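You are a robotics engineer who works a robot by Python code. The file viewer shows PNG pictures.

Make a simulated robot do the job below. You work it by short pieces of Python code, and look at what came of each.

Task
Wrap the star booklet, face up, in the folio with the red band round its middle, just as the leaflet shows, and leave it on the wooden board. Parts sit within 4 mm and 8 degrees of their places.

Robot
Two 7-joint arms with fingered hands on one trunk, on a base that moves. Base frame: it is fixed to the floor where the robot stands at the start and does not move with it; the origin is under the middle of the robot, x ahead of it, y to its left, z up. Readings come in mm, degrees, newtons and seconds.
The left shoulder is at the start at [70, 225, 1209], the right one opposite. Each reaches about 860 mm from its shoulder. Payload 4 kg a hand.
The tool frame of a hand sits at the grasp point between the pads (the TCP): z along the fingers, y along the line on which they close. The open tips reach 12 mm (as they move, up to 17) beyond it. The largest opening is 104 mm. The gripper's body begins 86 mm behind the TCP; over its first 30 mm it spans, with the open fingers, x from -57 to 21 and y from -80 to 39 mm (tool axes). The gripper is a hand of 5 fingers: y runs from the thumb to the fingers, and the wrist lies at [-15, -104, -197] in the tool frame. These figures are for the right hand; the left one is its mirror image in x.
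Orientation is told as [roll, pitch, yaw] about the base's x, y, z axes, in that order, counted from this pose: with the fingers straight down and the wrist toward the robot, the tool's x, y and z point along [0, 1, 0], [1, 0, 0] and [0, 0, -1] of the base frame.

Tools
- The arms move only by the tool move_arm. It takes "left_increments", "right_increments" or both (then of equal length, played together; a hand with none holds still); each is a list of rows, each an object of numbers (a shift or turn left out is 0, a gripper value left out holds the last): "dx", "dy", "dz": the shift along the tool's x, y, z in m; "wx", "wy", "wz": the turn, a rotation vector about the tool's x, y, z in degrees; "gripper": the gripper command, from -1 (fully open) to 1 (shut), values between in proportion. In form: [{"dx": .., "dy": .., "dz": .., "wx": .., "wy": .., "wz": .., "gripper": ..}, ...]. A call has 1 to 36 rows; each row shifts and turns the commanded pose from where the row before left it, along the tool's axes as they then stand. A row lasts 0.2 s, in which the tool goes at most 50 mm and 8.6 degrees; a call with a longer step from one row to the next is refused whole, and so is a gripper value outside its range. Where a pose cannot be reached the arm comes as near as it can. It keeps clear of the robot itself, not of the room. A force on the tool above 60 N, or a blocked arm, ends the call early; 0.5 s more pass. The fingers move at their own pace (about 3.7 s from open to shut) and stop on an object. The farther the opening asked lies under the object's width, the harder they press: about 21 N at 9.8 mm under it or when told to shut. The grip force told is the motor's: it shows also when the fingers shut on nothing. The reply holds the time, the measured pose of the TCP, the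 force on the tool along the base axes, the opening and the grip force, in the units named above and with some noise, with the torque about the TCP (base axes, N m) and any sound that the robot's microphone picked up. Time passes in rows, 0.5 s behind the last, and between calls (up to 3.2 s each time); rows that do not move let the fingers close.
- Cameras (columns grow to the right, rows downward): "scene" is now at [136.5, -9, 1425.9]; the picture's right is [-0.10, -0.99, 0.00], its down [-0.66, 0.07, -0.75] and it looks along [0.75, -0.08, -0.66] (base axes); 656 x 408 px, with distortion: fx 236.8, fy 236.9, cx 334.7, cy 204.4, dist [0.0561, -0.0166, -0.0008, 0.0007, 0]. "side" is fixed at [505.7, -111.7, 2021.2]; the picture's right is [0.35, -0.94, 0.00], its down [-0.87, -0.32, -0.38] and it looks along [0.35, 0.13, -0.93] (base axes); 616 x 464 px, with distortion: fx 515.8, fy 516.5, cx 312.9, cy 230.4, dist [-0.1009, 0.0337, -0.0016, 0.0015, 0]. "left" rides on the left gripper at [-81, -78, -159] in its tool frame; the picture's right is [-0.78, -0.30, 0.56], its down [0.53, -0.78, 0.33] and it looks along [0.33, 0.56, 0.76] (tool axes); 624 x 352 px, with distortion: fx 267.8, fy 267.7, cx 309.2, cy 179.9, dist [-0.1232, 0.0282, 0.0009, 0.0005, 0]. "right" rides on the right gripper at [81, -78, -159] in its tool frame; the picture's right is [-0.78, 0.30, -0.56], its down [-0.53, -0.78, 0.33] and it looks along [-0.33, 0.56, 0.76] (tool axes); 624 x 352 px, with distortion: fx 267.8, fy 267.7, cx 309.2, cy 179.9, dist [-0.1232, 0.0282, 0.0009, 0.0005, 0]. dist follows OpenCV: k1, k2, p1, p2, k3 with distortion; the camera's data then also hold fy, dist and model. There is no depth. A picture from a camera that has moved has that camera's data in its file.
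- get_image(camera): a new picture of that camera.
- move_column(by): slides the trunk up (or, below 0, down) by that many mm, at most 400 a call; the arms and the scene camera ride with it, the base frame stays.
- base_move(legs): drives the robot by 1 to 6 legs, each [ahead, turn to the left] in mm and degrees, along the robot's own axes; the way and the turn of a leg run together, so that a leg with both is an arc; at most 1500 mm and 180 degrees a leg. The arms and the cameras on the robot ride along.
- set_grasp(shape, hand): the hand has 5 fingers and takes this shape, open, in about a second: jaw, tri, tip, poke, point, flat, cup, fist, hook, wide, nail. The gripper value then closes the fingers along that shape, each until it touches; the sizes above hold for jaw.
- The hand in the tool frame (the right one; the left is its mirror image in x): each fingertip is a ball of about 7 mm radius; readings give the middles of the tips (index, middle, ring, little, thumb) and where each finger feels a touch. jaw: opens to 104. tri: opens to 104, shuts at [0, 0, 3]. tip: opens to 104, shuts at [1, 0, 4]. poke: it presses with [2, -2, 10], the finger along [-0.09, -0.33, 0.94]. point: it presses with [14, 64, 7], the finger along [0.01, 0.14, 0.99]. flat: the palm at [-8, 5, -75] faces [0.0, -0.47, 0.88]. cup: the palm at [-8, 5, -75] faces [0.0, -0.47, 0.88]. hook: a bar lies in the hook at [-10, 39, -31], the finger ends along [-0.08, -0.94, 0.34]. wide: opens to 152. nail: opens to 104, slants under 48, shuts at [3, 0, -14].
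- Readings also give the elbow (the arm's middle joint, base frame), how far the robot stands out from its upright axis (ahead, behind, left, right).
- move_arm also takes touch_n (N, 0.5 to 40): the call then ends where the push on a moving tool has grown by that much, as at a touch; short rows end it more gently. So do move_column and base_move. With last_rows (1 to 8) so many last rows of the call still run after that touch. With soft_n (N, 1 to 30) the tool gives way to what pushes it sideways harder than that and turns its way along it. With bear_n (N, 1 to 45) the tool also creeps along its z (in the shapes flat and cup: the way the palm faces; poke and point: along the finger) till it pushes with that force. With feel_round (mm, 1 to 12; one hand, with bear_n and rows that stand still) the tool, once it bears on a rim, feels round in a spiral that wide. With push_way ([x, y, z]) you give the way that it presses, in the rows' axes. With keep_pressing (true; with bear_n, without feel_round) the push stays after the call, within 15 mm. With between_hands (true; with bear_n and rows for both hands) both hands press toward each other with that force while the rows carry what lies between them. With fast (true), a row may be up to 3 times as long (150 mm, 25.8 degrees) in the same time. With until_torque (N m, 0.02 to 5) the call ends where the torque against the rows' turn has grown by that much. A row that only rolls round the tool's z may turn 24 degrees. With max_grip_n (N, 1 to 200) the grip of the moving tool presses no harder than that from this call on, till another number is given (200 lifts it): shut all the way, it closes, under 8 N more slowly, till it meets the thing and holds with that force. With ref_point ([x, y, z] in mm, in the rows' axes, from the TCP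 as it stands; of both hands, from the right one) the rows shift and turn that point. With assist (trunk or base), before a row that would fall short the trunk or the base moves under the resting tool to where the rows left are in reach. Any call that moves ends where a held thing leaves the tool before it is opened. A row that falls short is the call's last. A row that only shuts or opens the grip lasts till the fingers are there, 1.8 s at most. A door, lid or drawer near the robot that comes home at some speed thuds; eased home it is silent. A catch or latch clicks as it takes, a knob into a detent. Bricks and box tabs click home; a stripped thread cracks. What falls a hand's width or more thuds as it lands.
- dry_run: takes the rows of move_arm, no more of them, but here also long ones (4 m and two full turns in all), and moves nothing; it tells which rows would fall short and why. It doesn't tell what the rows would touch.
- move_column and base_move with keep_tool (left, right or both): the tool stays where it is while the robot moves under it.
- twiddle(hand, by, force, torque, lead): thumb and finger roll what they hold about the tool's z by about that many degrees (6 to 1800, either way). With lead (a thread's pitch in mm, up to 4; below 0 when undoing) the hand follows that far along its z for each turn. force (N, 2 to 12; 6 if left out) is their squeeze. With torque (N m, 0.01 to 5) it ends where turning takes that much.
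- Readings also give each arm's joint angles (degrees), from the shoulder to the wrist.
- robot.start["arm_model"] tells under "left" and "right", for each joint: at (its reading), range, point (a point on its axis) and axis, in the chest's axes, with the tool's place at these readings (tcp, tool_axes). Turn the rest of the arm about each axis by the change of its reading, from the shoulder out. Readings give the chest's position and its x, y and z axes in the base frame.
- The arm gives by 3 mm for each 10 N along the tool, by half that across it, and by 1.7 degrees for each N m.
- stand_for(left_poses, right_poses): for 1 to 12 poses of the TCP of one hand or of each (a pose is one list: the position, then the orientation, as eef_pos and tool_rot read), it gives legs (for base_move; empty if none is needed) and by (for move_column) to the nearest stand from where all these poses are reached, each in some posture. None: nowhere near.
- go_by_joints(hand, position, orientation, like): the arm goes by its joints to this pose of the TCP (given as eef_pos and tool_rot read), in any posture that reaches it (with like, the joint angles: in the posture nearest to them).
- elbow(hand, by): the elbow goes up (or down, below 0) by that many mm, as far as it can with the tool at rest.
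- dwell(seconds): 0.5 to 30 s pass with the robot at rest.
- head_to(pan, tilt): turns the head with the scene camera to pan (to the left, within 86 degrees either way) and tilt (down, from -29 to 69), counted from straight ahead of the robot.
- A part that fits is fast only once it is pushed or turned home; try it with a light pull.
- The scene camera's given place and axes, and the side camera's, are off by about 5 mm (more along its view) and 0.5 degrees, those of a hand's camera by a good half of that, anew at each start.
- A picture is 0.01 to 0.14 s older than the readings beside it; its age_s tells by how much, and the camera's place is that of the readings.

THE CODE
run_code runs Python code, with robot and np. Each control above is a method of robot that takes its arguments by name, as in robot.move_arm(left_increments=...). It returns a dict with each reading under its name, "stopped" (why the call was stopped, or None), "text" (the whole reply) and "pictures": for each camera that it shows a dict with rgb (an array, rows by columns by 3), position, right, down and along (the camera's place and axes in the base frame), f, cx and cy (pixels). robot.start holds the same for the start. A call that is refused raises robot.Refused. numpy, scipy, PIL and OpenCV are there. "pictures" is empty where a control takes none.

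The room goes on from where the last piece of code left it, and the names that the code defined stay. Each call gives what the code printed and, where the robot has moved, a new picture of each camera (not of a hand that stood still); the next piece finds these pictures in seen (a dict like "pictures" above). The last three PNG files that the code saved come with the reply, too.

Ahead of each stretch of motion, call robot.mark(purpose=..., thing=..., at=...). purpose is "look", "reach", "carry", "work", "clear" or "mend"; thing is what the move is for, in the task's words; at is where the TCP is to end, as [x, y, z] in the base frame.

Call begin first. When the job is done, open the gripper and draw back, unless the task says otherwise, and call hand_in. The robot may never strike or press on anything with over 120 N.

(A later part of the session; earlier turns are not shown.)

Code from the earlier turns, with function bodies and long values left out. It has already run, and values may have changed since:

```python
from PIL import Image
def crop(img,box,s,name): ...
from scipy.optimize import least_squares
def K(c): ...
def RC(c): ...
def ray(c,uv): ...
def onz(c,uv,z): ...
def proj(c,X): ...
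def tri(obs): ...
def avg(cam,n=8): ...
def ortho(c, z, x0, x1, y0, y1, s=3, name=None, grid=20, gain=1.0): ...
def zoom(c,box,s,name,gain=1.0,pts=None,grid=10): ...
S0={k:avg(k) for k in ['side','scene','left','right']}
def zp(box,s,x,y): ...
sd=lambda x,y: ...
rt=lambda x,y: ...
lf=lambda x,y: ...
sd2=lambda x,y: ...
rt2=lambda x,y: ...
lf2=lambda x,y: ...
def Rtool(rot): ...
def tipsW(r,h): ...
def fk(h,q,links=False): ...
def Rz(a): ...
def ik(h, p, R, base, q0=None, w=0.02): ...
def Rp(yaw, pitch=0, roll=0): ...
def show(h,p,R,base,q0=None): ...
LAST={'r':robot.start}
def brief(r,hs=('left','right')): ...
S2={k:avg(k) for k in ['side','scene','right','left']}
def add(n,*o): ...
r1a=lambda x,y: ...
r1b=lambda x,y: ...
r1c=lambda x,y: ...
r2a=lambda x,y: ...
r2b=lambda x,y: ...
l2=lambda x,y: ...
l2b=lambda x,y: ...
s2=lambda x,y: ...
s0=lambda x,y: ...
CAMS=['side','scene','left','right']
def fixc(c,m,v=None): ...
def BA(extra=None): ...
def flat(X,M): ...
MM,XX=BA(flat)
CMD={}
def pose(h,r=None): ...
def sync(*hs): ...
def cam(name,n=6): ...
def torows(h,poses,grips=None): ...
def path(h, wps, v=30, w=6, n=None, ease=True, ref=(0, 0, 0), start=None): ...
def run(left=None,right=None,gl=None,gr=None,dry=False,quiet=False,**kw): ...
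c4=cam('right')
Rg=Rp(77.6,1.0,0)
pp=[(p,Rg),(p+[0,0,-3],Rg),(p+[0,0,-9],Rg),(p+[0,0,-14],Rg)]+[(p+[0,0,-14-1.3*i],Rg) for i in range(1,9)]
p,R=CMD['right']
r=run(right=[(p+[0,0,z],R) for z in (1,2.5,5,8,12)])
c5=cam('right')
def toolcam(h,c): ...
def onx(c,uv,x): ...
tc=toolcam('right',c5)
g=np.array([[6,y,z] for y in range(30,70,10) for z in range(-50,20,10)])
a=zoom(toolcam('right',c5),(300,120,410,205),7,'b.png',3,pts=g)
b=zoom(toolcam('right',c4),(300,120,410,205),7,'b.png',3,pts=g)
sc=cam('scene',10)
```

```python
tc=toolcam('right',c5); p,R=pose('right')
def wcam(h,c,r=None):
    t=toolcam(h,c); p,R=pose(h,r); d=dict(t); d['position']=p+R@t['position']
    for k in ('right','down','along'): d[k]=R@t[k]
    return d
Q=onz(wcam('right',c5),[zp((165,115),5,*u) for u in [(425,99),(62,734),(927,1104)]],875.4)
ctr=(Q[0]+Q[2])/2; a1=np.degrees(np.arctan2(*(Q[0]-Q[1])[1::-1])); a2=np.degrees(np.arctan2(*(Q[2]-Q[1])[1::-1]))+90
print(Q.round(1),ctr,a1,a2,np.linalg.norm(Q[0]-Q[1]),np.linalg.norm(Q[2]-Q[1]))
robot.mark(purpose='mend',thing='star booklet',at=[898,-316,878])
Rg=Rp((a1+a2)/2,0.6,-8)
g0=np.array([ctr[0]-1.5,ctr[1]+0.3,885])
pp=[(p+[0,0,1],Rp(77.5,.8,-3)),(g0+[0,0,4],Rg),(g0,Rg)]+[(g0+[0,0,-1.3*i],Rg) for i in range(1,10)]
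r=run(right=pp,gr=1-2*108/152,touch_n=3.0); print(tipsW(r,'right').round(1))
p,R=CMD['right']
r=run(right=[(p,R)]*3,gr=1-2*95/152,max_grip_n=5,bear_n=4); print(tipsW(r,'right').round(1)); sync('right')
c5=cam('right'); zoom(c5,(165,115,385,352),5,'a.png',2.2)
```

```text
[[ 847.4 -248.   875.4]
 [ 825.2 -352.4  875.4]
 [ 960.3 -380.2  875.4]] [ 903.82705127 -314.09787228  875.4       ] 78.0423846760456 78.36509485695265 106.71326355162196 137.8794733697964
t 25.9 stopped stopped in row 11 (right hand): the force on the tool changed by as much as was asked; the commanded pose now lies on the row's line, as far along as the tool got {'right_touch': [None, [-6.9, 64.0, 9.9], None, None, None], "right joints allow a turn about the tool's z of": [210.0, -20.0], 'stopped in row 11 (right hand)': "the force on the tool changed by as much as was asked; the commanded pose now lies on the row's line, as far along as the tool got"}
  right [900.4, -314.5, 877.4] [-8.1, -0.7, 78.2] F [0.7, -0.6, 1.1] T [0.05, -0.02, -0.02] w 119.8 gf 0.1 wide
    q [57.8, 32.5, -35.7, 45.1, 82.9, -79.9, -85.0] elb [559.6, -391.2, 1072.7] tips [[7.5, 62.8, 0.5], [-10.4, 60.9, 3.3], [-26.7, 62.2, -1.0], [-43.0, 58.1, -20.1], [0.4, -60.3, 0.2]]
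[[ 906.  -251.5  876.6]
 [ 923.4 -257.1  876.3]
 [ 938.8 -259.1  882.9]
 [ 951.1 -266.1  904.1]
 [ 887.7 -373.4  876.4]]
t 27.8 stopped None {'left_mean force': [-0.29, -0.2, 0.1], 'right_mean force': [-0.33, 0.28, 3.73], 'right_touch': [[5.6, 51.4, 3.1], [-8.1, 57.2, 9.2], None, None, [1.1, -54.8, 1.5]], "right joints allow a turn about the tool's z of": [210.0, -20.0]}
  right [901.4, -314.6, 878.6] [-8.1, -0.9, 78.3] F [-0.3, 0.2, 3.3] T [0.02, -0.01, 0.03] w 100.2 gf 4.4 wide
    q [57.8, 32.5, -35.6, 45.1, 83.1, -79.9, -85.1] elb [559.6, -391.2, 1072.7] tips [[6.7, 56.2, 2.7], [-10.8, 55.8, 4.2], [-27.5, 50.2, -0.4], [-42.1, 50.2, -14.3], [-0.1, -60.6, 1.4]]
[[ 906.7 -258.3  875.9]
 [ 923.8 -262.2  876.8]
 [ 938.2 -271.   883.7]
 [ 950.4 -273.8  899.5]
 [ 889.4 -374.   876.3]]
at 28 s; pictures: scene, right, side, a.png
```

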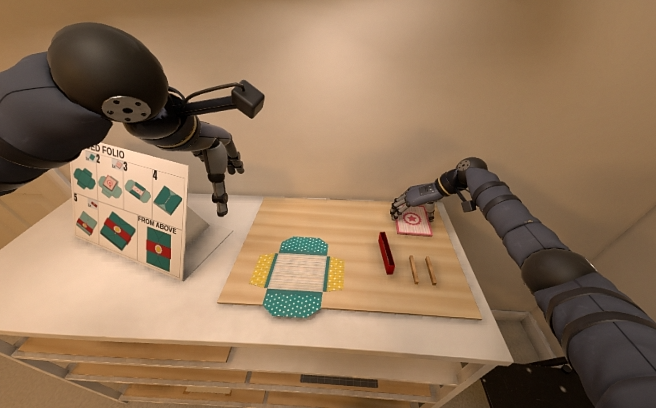

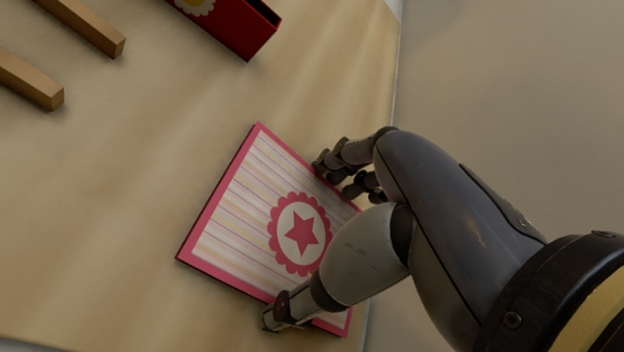

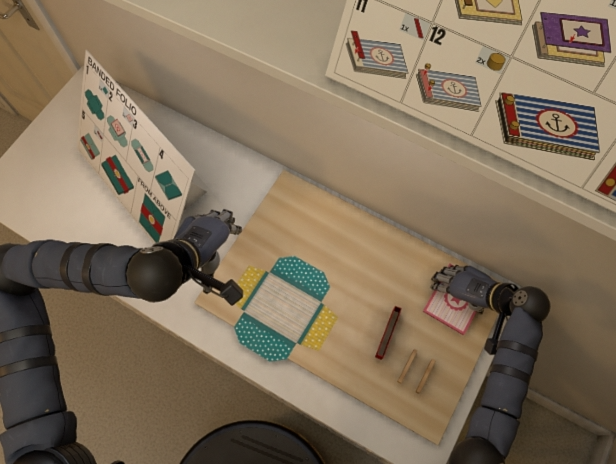

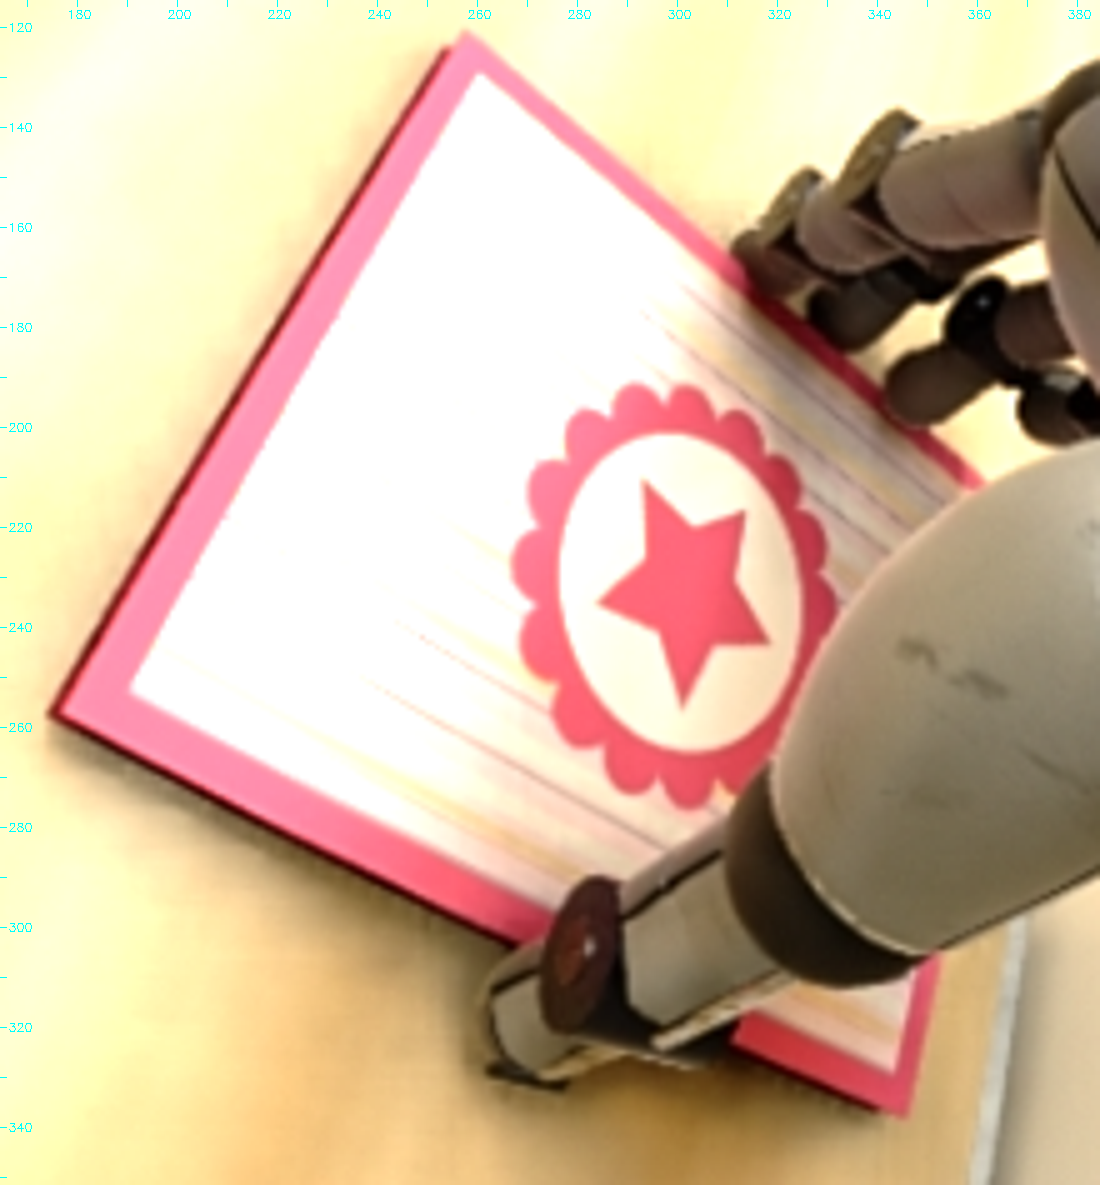

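```python
robot.mark(purpose='carry',thing='star booklet',at=[746,53,881])
p,R=CMD['right']; z=p[2]+0.8
pp=[(p+[0,0,0.6],R)]+path('right',[((912,-285,z),Rp(45,.7,-8)),((918,-225,z),Rp(12,.7,-8)),((918,-120,z),Rp(-10,.7,-8))],v=16,w=5,start=(p+[0,0,.6],R))
run(right=pp,dry=True)
r=run(right=pp); print(tipsW(r,'right').round(1))
c6=cam('right'); zoom(c6,(165,115,385,352),5,'a.png',2.2)
```

```text
every row is in reach
right fingertips at the last pose, as now bent (base frame): [[974.0, -123.0, 873.0], [971.0, -140.0, 874.0], [962.0, -154.0, 880.0], [960.0, -166.0, 897.0], [859.0, -109.0, 874.0]]
t 33.5 stopped None {'right_touch': [[5.7, 50.2, 4.5], [-7.5, 55.0, 9.5], None, None, [0.0, -55.3, 2.0]], "right joints allow a turn about the tool's z of": [60.0, -100.0]}
  right [918.1, -118.9, 878.5] [-8.4, -0.9, -9.9] F [-1.2, -1.3, 4.8] T [-0.01, -0.07, 0.01] w 96.7 gf 4.0 wide
    q [50.6, 10.0, -45.1, 71.6, 7.3, -83.4, 43.7] elb [571.1, -268.2, 1014.2] tips [[6.4, 55.2, 2.1], [-10.8, 55.8, 4.2], [-26.4, 48.8, 0.0], [-42.1, 50.2, -14.3], [0.3, -60.4, 1.2]]
[[ 973.6 -122.5  876.4]
 [ 971.2 -139.6  876.8]
 [ 961.6 -153.   883.1]
 [ 960.4 -166.4  899.6]
 [ 858.6 -108.4  876.3]]
at 34 s; pictures: scene, right, side, a.png
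```

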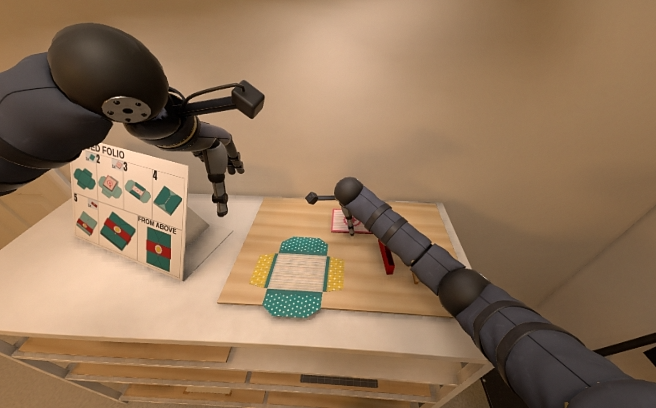

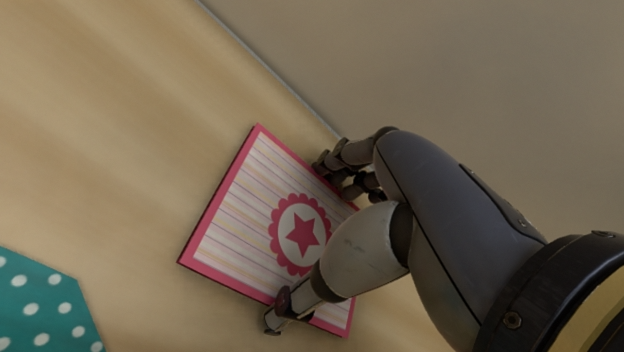

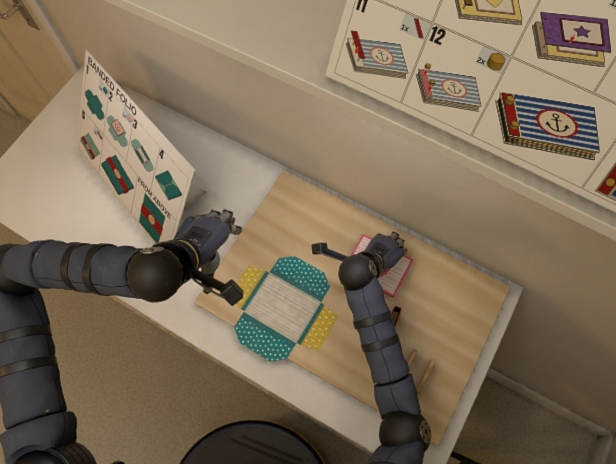

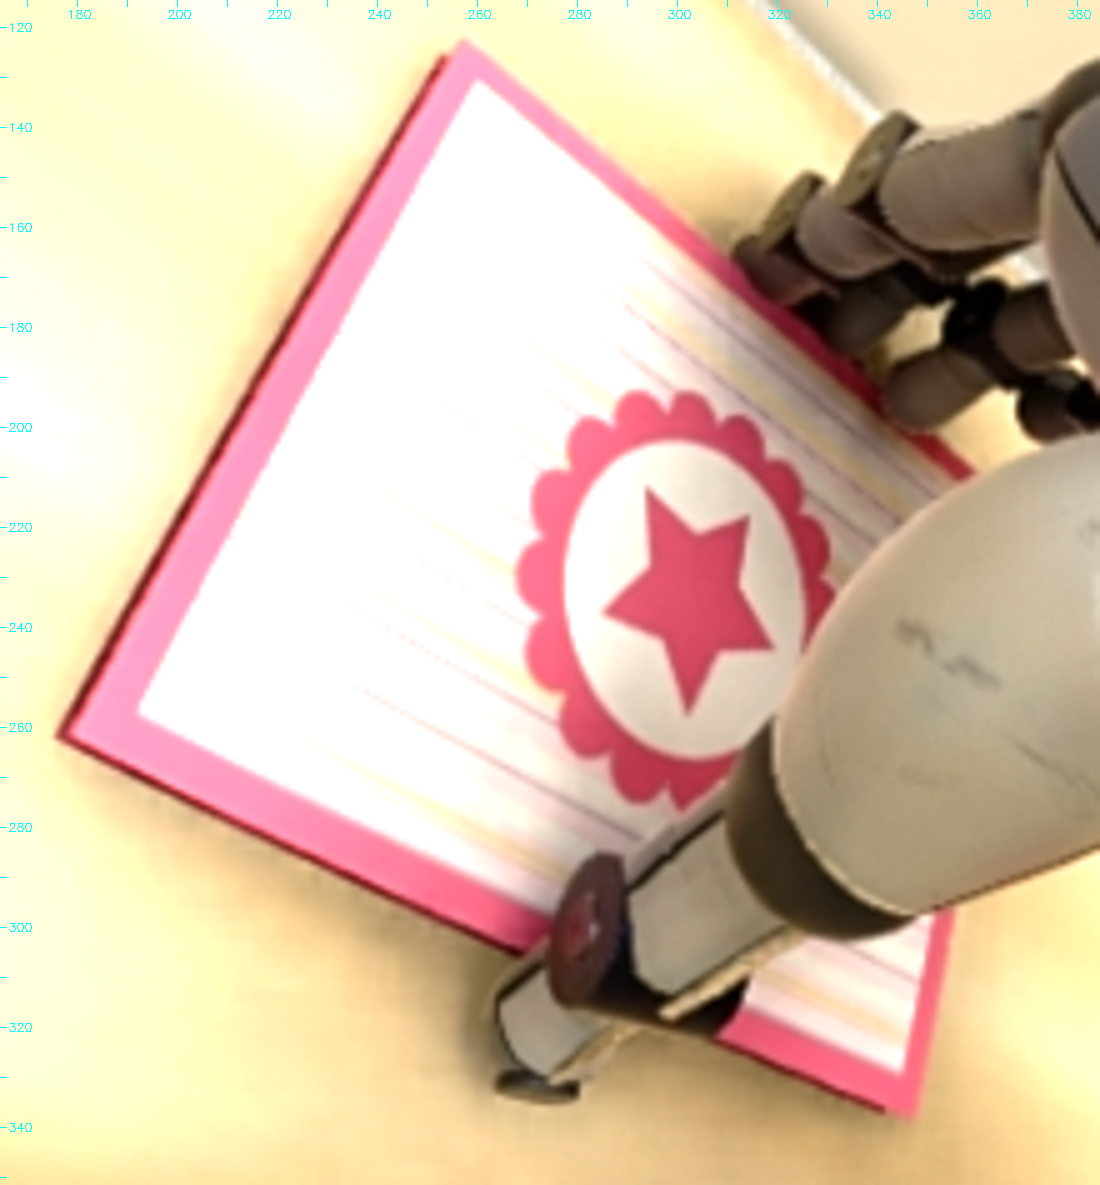

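```python
p,R=CMD['right']
pp=path('right',[((916,-15,p[2]+0.5),R)],v=16)
pp+=[(pp[-1][0]+[0,0,z],R) for z in (1,2.5,4,5)]
r=run(right=pp); print(tipsW(r,'right').round(1))
c7=cam('right'); zoom(c7,(165,115,385,352),5,'a.png',2.2)
```

```text
t 36.6 stopped None {'right_touch': [[5.4, 48.6, 5.8], None, None, None, [-0.4, -55.3, 5.0]], "right joints allow a turn about the tool's z of": [40.0, -90.0]}
  right [915.3, -13.3, 882.3] [-8.4, -0.8, -9.8] F [-0.9, -0.4, 3.2] T [0.05, 0.04, 0.0] w 92.9 gf 2.4 wide
    q [58.5, -1.1, -57.0, 59.6, 10.1, -83.5, 54.4] elb [594.2, -200.9, 1047.0] tips [[5.6, 53.9, 3.5], [-11.1, 53.6, 3.4], [-26.4, 48.8, 0.0], [-42.1, 50.2, -14.3], [0.2, -59.1, 1.2]]
[[969.3 -17.5 878.8]
 [966.2 -33.7 881.3]
 [958.9 -47.3 886.8]
 [957.8 -60.8 903.3]
 [857.1  -3.2 880.3]]
at 37 s; pictures: scene, right, side, a.png
```

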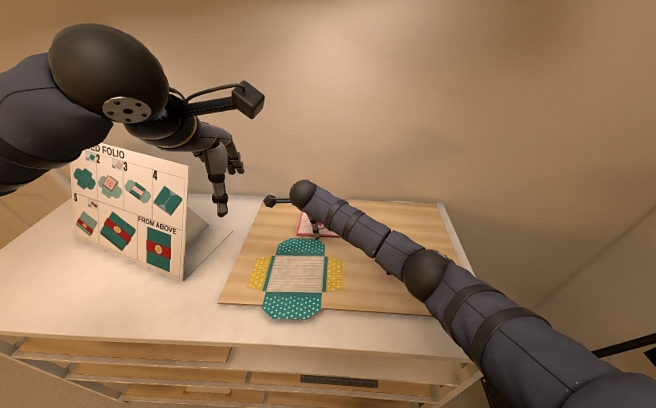

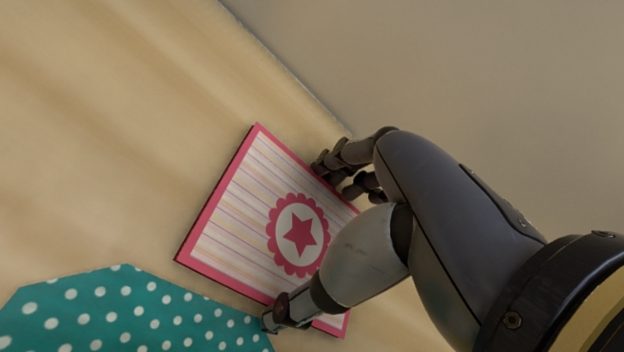

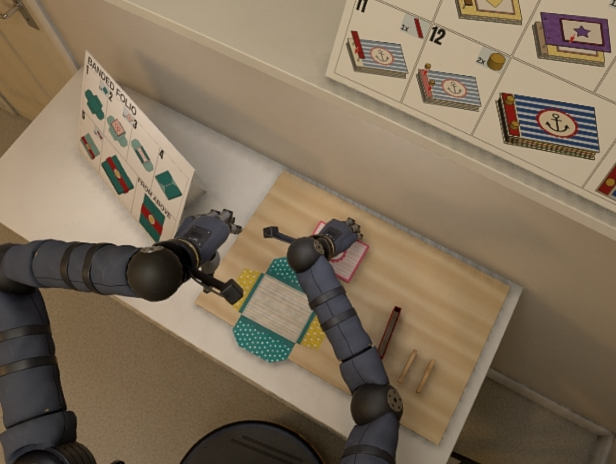

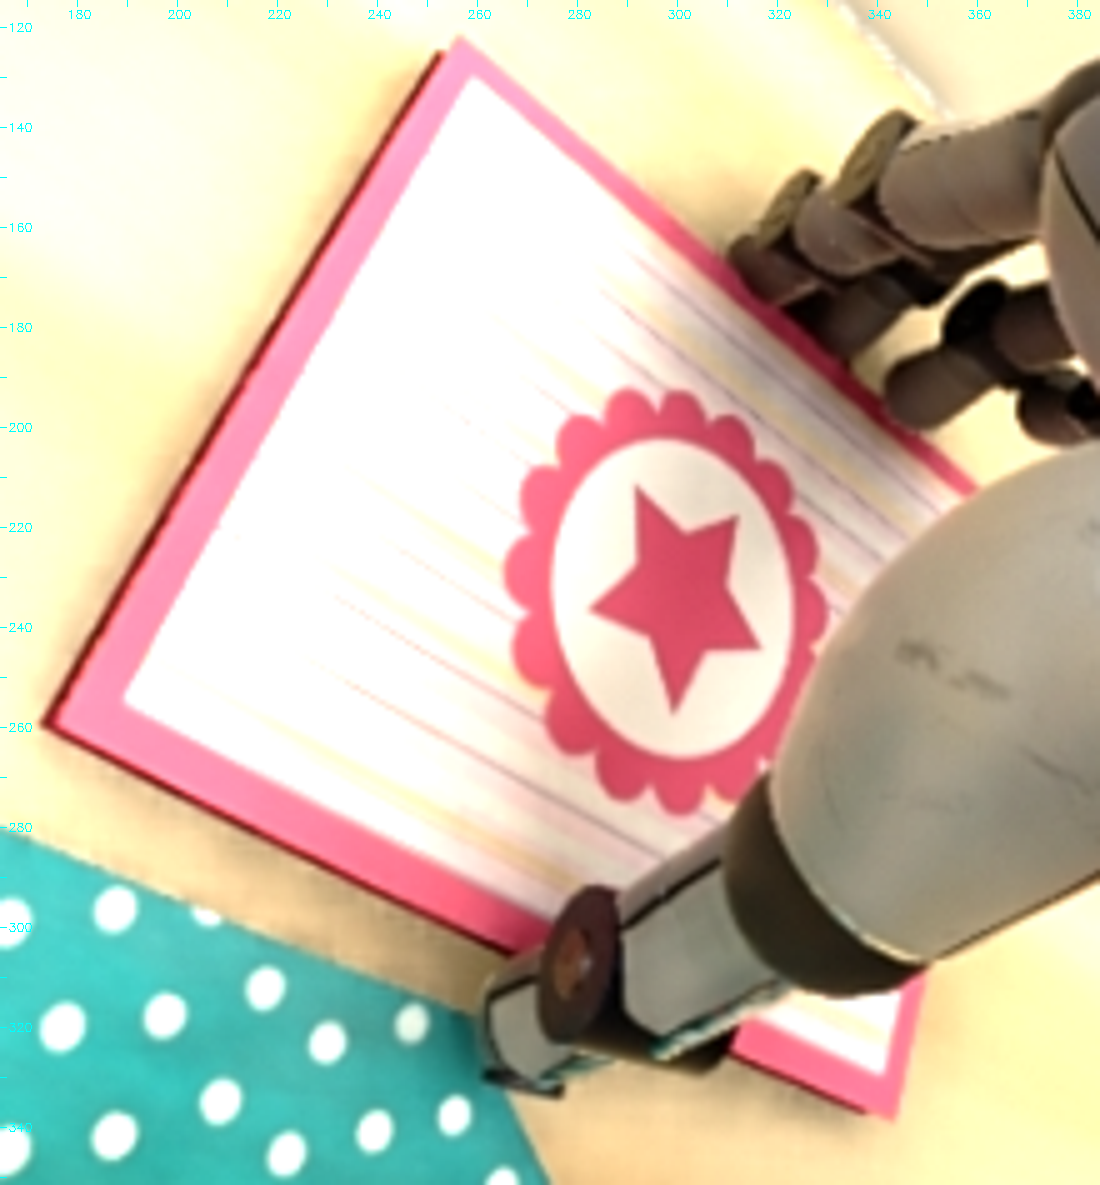

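```python
robot.mark(purpose='clear',thing='star booklet',at=[912,-30,925])
p,R=CMD['right']
pp=[(p,R),(p+[0,0,2],R)]+path('right',[(p+[0,0,20],R),((910,-45,925),Rp(-8,0,4))],v=16,start=(p+[0,0,2],R))
r=run(right=pp,gr=1-2*112/152,quiet=True)
robot.mark(purpose='reach',thing='star booklet',at=[902,-90,880])
r=robot.set_grasp(shape='nail',hand='right'); r=robot.set_grasp(shape='nail',hand='left'); brief(r); sync()
G=lambda w:1-2*w/104
pl=path('left',[((860,110,1030),Rp(-12,0,-14)),((931,82,915),Rp(-14,0,-18))],n=16)
pr=path('right',[((899,-108,915),Rp(-6,0,18))],n=8)
run(left=pl,right=pr,dry=True)
r=run(left=pl,right=pr,gl=G(62),gr=G(62),max_grip_n=200)
```

```text
t 41.9 stopped None {}
  left [727.2, 141.2, 1172.4] [0.0, 0.0, 0.1] F [0.4, 0.5, 1.1] T [-0.01, -0.02, 0.01] w 97.9 gf 0.0 nail
    q [96.1, 42.3, -65.4, 118.9, 71.4, -102.9, 69.7] elb [562.2, 435.2, 1246.2] tips [[-0.3, 57.9, 2.2], [9.1, -4.0, -45.6], [26.3, -6.7, -52.6], [36.5, -9.2, -55.3], [0.0, -58.9, 1.5]]
  right [910.0, -44.3, 920.5] [3.4, -0.1, -7.7] F [-0.6, 0.3, -0.2] T [0.02, -0.02, 0.03] w 92.7 gf 0.1 nail
    q [54.8, 8.7, -48.4, 75.5, 17.6, -83.0, 51.7] elb [582.8, -260.1, 1030.0] tips [[1.5, 58.7, 1.8], [-9.9, -3.9, -46.9], [-24.7, -6.4, -54.8], [-36.2, -8.7, -62.0], [0.4, -59.6, 1.6]]
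every row is in reach
left fingertips at the last pose, as now bent (base frame): [[986.0, 67.0, 913.0], [932.0, 105.0, 957.0], [933.0, 123.0, 959.0], [934.0, 135.0, 960.0], [871.0, 96.0, 913.0]]
right fingertips at the last pose, as now bent (base frame): [[957.0, -112.0, 914.0], [892.0, -130.0, 957.0], [887.0, -147.0, 960.0], [884.0, -160.0, 963.0], [839.0, -101.0, 914.0]]
t 45.9 stopped None {"left joints allow a turn about the tool's z of": [60.0, -90.0], "right joints allow a turn about the tool's z of": [110.0, -110.0]}
  left [930.6, 81.8, 915.7] [-17.8, 0.2, -14.2] F [-0.5, -0.3, -0.2] T [-0.02, 0.0, -0.03] w 62.3 gf 0.0 nail
    q [67.5, 26.1, -69.7, 67.7, 66.5, -50.9, 30.1] elb [591.8, 355.2, 1101.9] tips [[0.5, 38.0, -2.4], [8.7, -3.9, -46.6], [25.1, -7.3, -55.0], [35.6, -7.6, -61.7], [0.2, -38.6, -3.7]]
  right [898.7, -107.9, 914.9] [18.1, 0.0, -6.3] F [-0.5, -0.8, -0.9] T [-0.02, 0.01, 0.0] w 62.3 gf 0.1 nail
    q [45.4, 21.6, -38.5, 86.3, 30.0, -72.4, 48.4] elb [541.6, -333.4, 1004.4] tips [[-0.3, 37.8, -3.4], [-9.9, -3.9, -46.9], [-24.7, -6.4, -54.8], [-36.5, -8.5, -61.4], [0.0, -38.6, -3.2]]
at 46 s; pictures: scene, right, left, side
```

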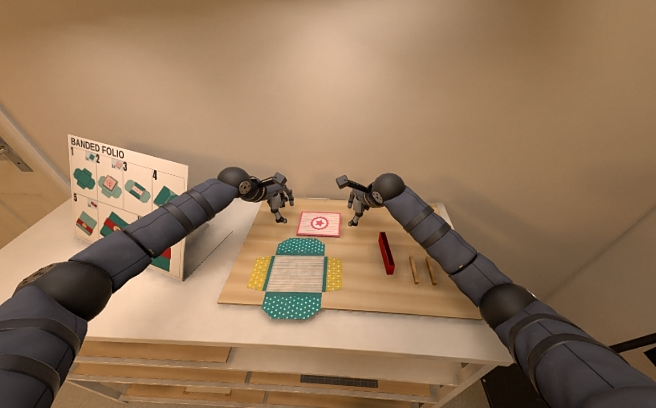

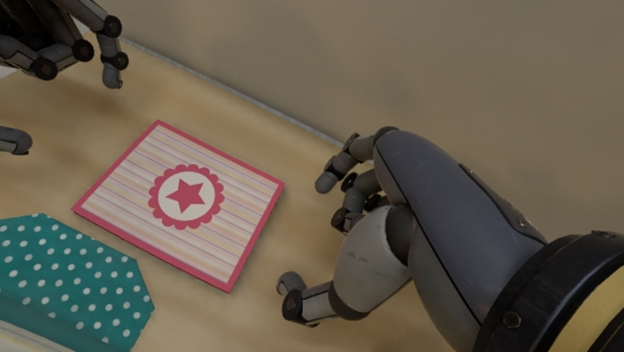

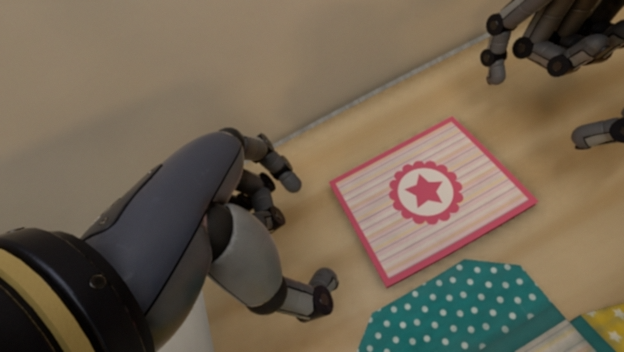

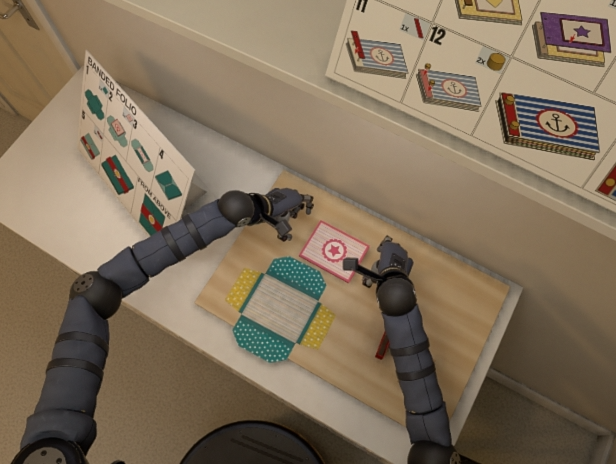

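```python
S8={k:cam(k,10) for k in CAMS}; R8=LAST['r']
TL=tipsW(R8,'left'); TR=tipsW(R8,'right')
a=zoom(S8['right'],(90,40,140,100),11,'a.png',3,pts=TL); b=zoom(S8['right'],(0,110,50,170),11,'a.png',3,pts=TL)
c=zoom(S8['right'],(270,262,320,332),11,'a.png',3,pts=TR); d=zoom(S8['right'],(308,135,358,205),11,'a.png',3,pts=TR)
Image.fromarray(np.vstack([np.hstack([a,b]),np.hstack([c,d])])).save('a.png')
zoom(S8['right'],(0,105,300,352),4,'b.png',1.8)
zoom(S8['left'],(320,105,624,352),4,'c.png',1.8)
```

```text
at 46 s; pictures: a.png, b.png, c.png
```

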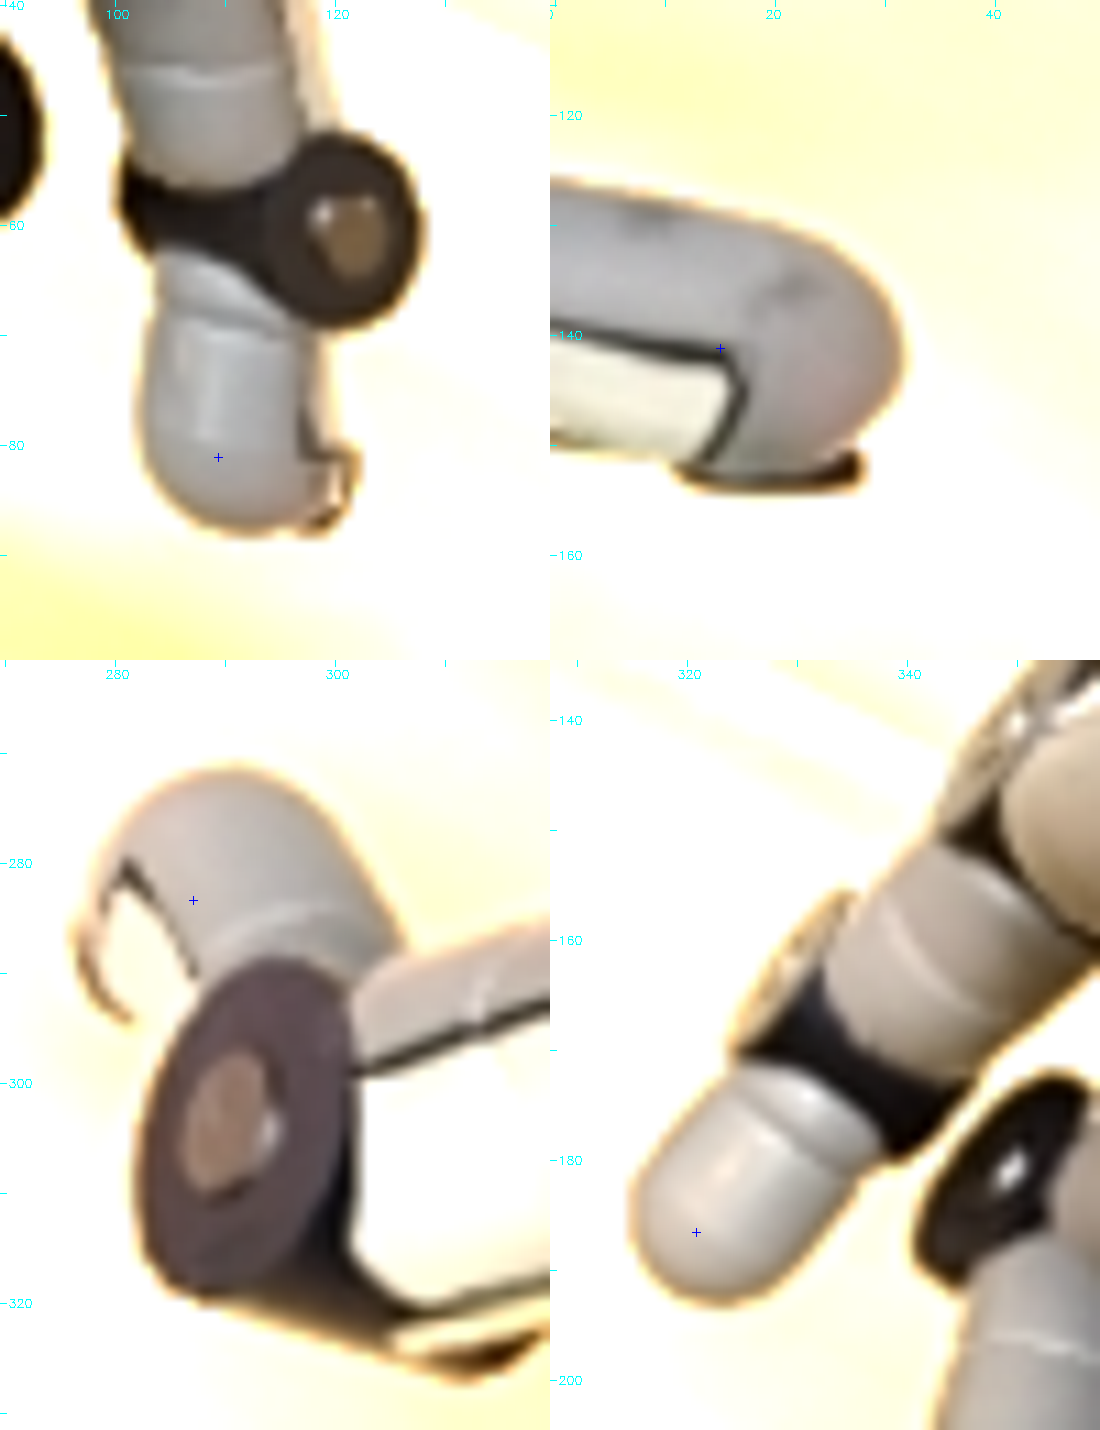

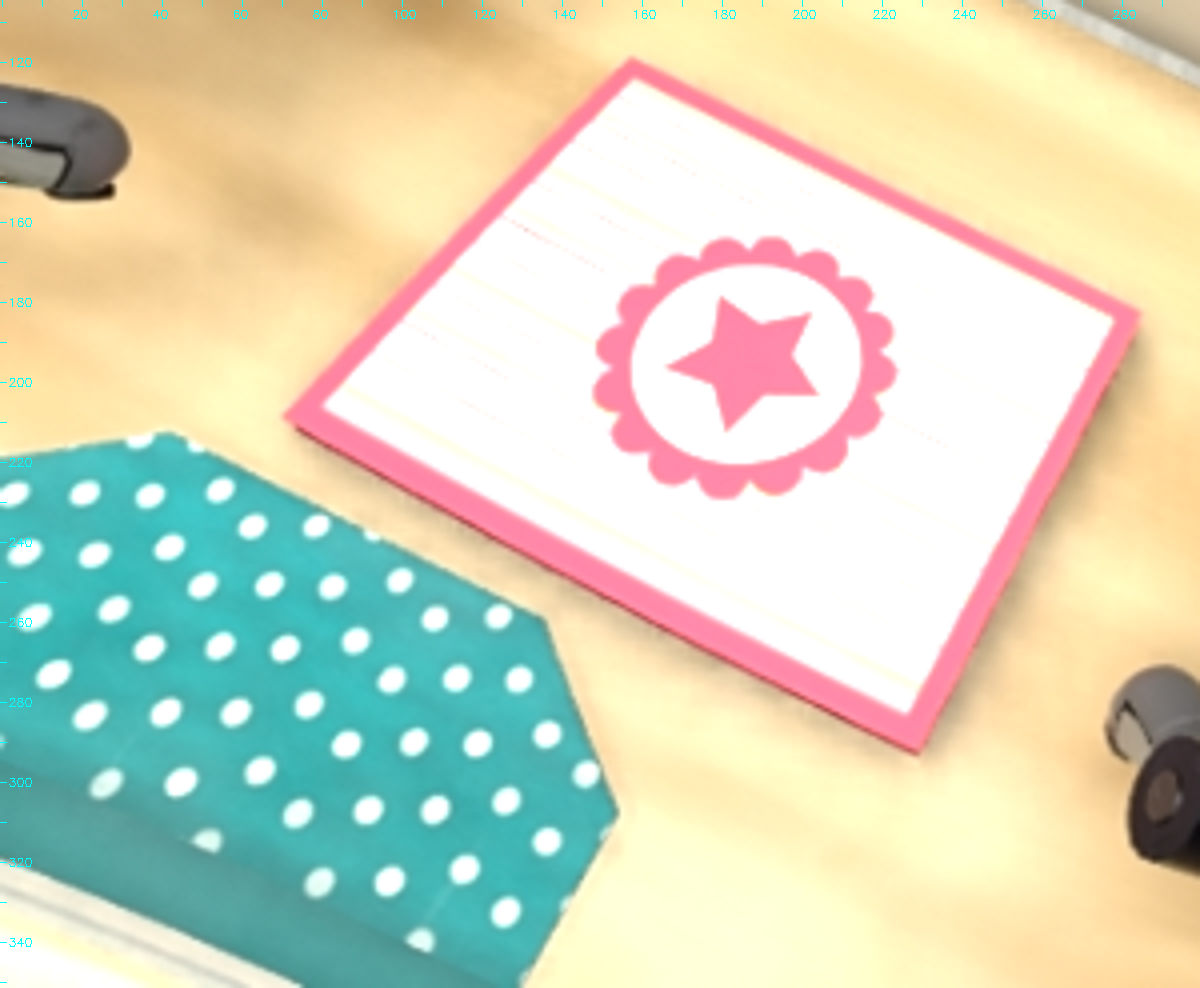

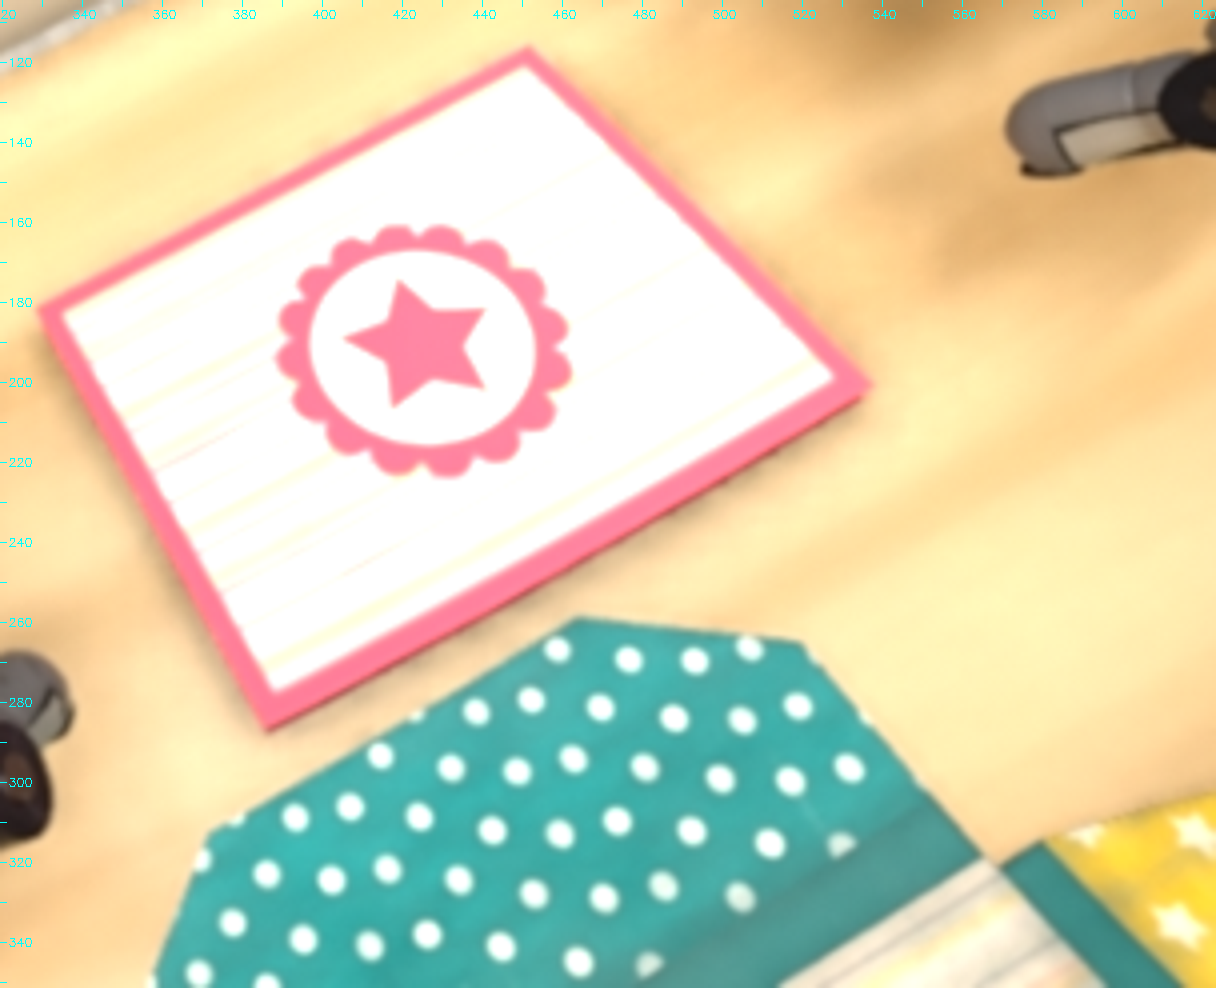

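```python
wr=wcam('right',S8['right']); wl=wcam('left',S8['left'])
rr=lambda x,y:zp((0,105),4,x,y); ll=lambda x,y:zp((320,105),4,x,y)
cor={'bFL':((631,56),(37,307)),'bFR':((1142,313),(530,44)),'bNR':((921,751),(876,385)),'bNL':((281,416),(265,731)),'tF1':((171,431),(209,832)),'tF2':((545,618),(578,616)),'tF3':((620,814),(803,642))}
for k,(a,b) in cor.items(): print(k,tri([(wr,rr(*a)),(wl,ll(*b))]),tri([(S8['right'],rr(*a)),(S8['left'],ll(*b))]))
# folio model from start measurement
FC0=np.mean([XX[k] for k in ['FL','FR','NL','NR']],0); FA0=-10.15
for k in ['FL','FR','NL','NR','yL1','yL2','yR1','yR2','tF0','tF1','tF2','tF3','tN1','tN2']: print(k,((XX[k]-FC0)@Rz(FA0)).round(1))
def folio_pts(c,a,z=871.5):
    L=[(54.5,70),(54.5,-70),(-54.5,70),(-54.5,-70),(44,121),(-44,121),(44,-121),(-44,-121),(118.5,40),(118.5,-40),(-118.5,40),(-118.5,-40),(96,70),(96,-70),(-96,70),(-96,-70)]
    return np.array([Rz(a)@[u,v,0]+[c[0],c[1],z] for u,v in L])
from scipy.ndimage import map_coordinates,gaussian_filter
def samp(c,X):
    uv=proj(c,X); return np.stack([map_coordinates(c['rgb'][...,k],[uv[:,1],uv[:,0]],order=1,mode='nearest') for k in range(3)],1)
def track(c0,c1,C0,a0,Lp,z,x0=(0,0,0),z1=None):
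    z1=z if z1 is None else z1
    ref=samp(c0,Lp@Rz(a0).T+[C0[0],C0[1],z])
    def f(x): return ((samp(c1,Lp@Rz(a0+x[2]).T+[C0[0]+x[0],C0[1]+x[1],z1])*x[3]-ref)/10).ravel()
    s=least_squares(f,list(x0)+[1],loss='soft_l1',diff_step=None,x_scale=[1,1,.5,.05]); return np.round([C0[0]+s.x[0],C0[1]+s.x[1],a0+s.x[2]],2),round(np.sqrt(np.mean(s.fun**2)),2)
Lp=np.array([(u,v,0) for u in np.arange(-80,105,2.) for v in np.arange(-128,128,2.) if abs(u)<62 or abs(v)<78])
side0=fixc(S0['side'],MM['side']); scene2=fixc(S2['scene'],MM['scene'])
print(track(side0,S8['side'],FC0,FA0,Lp,871.5,(-4,4,2)),track(scene2,S8['scene'],FC0,FA0,Lp,871.5,(-4,4,2)))
```

```text
bFL (array([975.2,  44.6, 878.2]), [[-0.6, 1.3], [-0.7, -1.2]]) (array([977.1,  45. , 874.9]), [[-0.4, 0.8], [-0.4, -0.8]])
bFR (array([953.7, -88.1, 876.9]), [[-0.5, 1.1], [-0.6, -1.0]]) (array([955.1, -89.1, 874.1]), [[-0.2, 0.5], [-0.3, -0.5]])
bNR (array([850.7, -71.5, 875.2]), [[-0.7, 1.4], [-1.0, -1.1]]) (array([850.9, -72.2, 873.3]), [[-0.3, 0.7], [-0.5, -0.6]])
bNL (array([872.6,  62.6, 877.5]), [[-0.9, 1.2], [-0.7, -1.3]]) (array([873. ,  63. , 874.6]), [[-0.7, 0.8], [-0.5, -0.9]])
tF1 (array([864.8,  81.9, 872.7]), [[-0.8, 0.9], [-0.6, -1.0]]) (array([865.1,  82.6, 869.6]), [[-0.6, 0.7], [-0.4, -0.8]])
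tF2 (array([854.6,   2.5, 870.2]), [[-0.7, 1.1], [-0.7, -1.0]]) (array([854.9,   2.3, 867.7]), [[-0.4, 0.6], [-0.4, -0.6]])
tF3 (array([826.9, -24.5, 869.9]), [[-0.7, 1.3], [-0.9, -1.1]]) (array([827. , -25. , 867.8]), [[-0.4, 0.7], [-0.5, -0.6]])
FL [54.4 70.   0.2]
FR [ 54.3 -70.3  -0.1]
NL [-54.4  70.    0. ]
NR [-54.2 -69.7  -0.1]
yL1 [ 45.2 121.5  -0.8]
yL2 [-43.7 122.2  -2.2]
yR1 [  43.4 -121.2   -0.2]
yR2 [ -44.2 -120.8   -1.2]
tF0 [95.3 69.3  1.7]
tF1 [118.3  40.    0.5]
tF2 [119.3 -39.9   0. ]
tF3 [ 96.5 -69.6  -1.3]
tN1 [-119.6   40.1   -1.1]
tN2 [-119.6  -39.5    0.3]
(array([740.67,  57.91,  -7.32]), np.float64(0.55)) (array([740.15,  57.91,  -7.34]), np.float64(0.86))
at 46 s; pictures: none, as the robot has not moved
```

```python
BC=np.array([913.3,-13.2,0]); BA_=-9.27
def W(c,a,u,v,z): return np.array([c[0],c[1],0])+Rz(a)@[u,v,z]
pl=path('left',[(W(BC,BA_,0,82,897),Rp(BA_-.8,0,-18)),(W(BC,BA_,0,78.5,880),None)],n=6)
pr=path('right',[(W(BC,BA_,0,-82,897),Rp(BA_+.8,0,18)),(W(BC,BA_,0,-78.5,880),None)],n=6)
r=run(left=pl,right=pr,gl=G(74),gr=G(74))
r=run(left=[CMD['left']]*3,right=[CMD['right']]*3,bear_n=2); sync()
print(tipsW(r,'left')[[0,4]].round(1),tipsW(r,'right')[[0,4]].round(1))
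```

```text
t 47.5 stopped None {'left_touch': [None, None, None, None, [5.5, -49.8, 11.2]], 'right_touch': [None, None, None, None, [-6.2, -48.6, 11.0]], "left joints allow a turn about the tool's z of": [60.0, -90.0], "right joints allow a turn about the tool's z of": [100.0, -110.0]}
  left [925.9, 62.8, 880.7] [-17.9, 0.2, -10.2] F [0.5, -0.4, 3.2] T [0.05, 0.1, -0.01] w 76.7 gf 0.0 nail
    q [65.3, 24.3, -72.8, 68.0, 59.5, -47.5, 39.7] elb [592.3, 345.5, 1088.3] tips [[0.0, 44.1, 4.4], [8.7, -3.9, -46.6], [25.1, -7.3, -55.0], [35.6, -7.6, -61.7], [0.3, -45.0, 3.1]]
  right [898.5, -89.9, 882.6] [18.1, 0.1, -8.5] F [0.7, 0.0, 1.0] T [0.05, 0.02, 0.01] w 73.0 gf 0.1 nail
    q [43.3, 18.7, -40.3, 83.2, 24.9, -69.2, 51.9] elb [536.7, -319.7, 986.5] tips [[-0.5, 44.1, 4.5], [-9.9, -3.9, -46.9], [-24.7, -6.4, -54.8], [-36.5, -8.5, -61.4], [0.2, -44.8, 3.0]]
t 48.6 stopped None {'left_mean force': [0.01, 0.11, 2.63], 'left_touch': [[4.9, 44.3, 11.0], None, None, None, [4.9, -44.0, 11.1]], 'right_mean force': [0.5, 0.08, 1.67], 'right_touch': [None, None, None, None, [-5.3, -48.5, 11.0]], "left joints allow a turn about the tool's z of": [60.0, -90.0], "right joints allow a turn about the tool's z of": [100.0, -100.0]}
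  left [925.2, 65.3, 881.0] [-17.9, 0.2, -10.2] F [0.6, -1.1, 3.2] T [-0.01, 0.07, 0.03] w 71.6 gf 0.8 nail
    q [65.3, 24.4, -72.7, 68.2, 59.5, -47.6, 39.8] elb [588.1, 347.1, 1085.6] tips [[-0.6, 41.0, 4.0], [9.2, -3.8, -52.1], [24.8, -7.1, -60.3], [36.0, -7.5, -65.6], [-0.6, -40.9, 2.8]]
  right [898.4, -90.2, 882.4] [18.1, 0.2, -8.5] F [1.0, 0.2, 2.6] T [0.05, 0.12, 0.0] w 73.0 gf 0.1 nail
    q [43.3, 18.7, -40.2, 83.2, 24.9, -69.2, 51.8] elb [536.7, -319.7, 986.5] tips [[-0.5, 44.1, 4.5], [-9.9, -3.9, -46.9], [-24.7, -6.4, -54.8], [-36.5, -8.5, -61.4], [0.2, -44.8, 3.0]]
[[965.2  56.3 877.2]
 [884.7  71.1 878.7]] [[942.1 -95.8 877.8]
 [854.2 -82.5 879.8]]
at 49 s; pictures: scene, right, left, side
```

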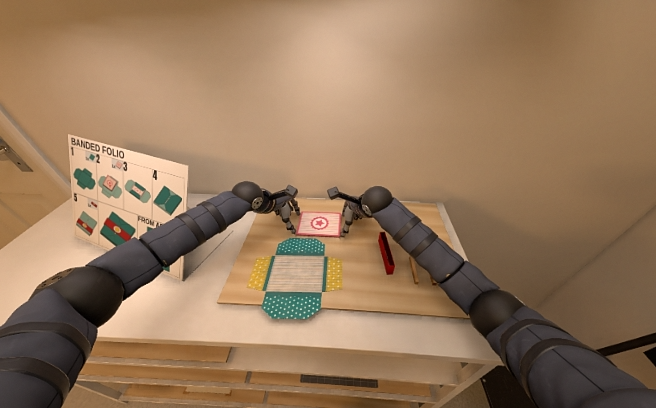

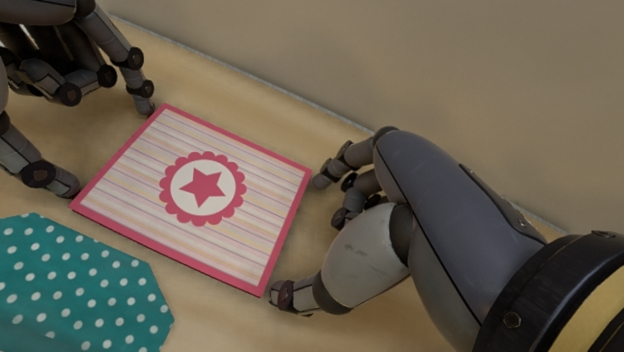

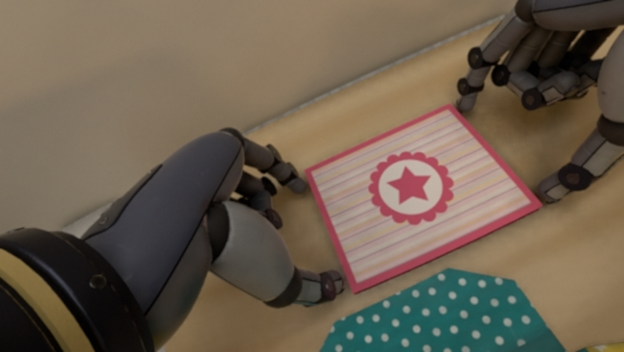

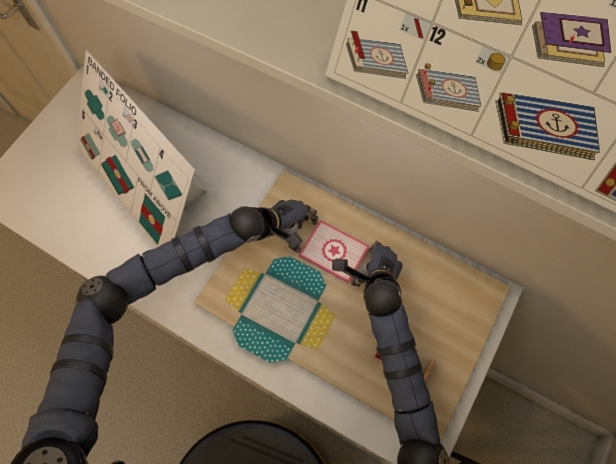

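```python
S9={k:cam(k,8) for k in ['left','right']}; R9=LAST['r']
wr=wcam('right',S9['right']); wl=wcam('left',S9['left'])
zoom(wr,(40,85,370,325),4,'a.png',2.0,pts=np.r_[tipsW(R9,'right')[[0,4]],tipsW(R9,'left')[[0,4]]])
zoom(wl,(260,85,590,325),4,'b.png',2.0,pts=np.r_[tipsW(R9,'right')[[0,4]],tipsW(R9,'left')[[0,4]]])
```

```text
at 49 s; pictures: a.png, b.png
```

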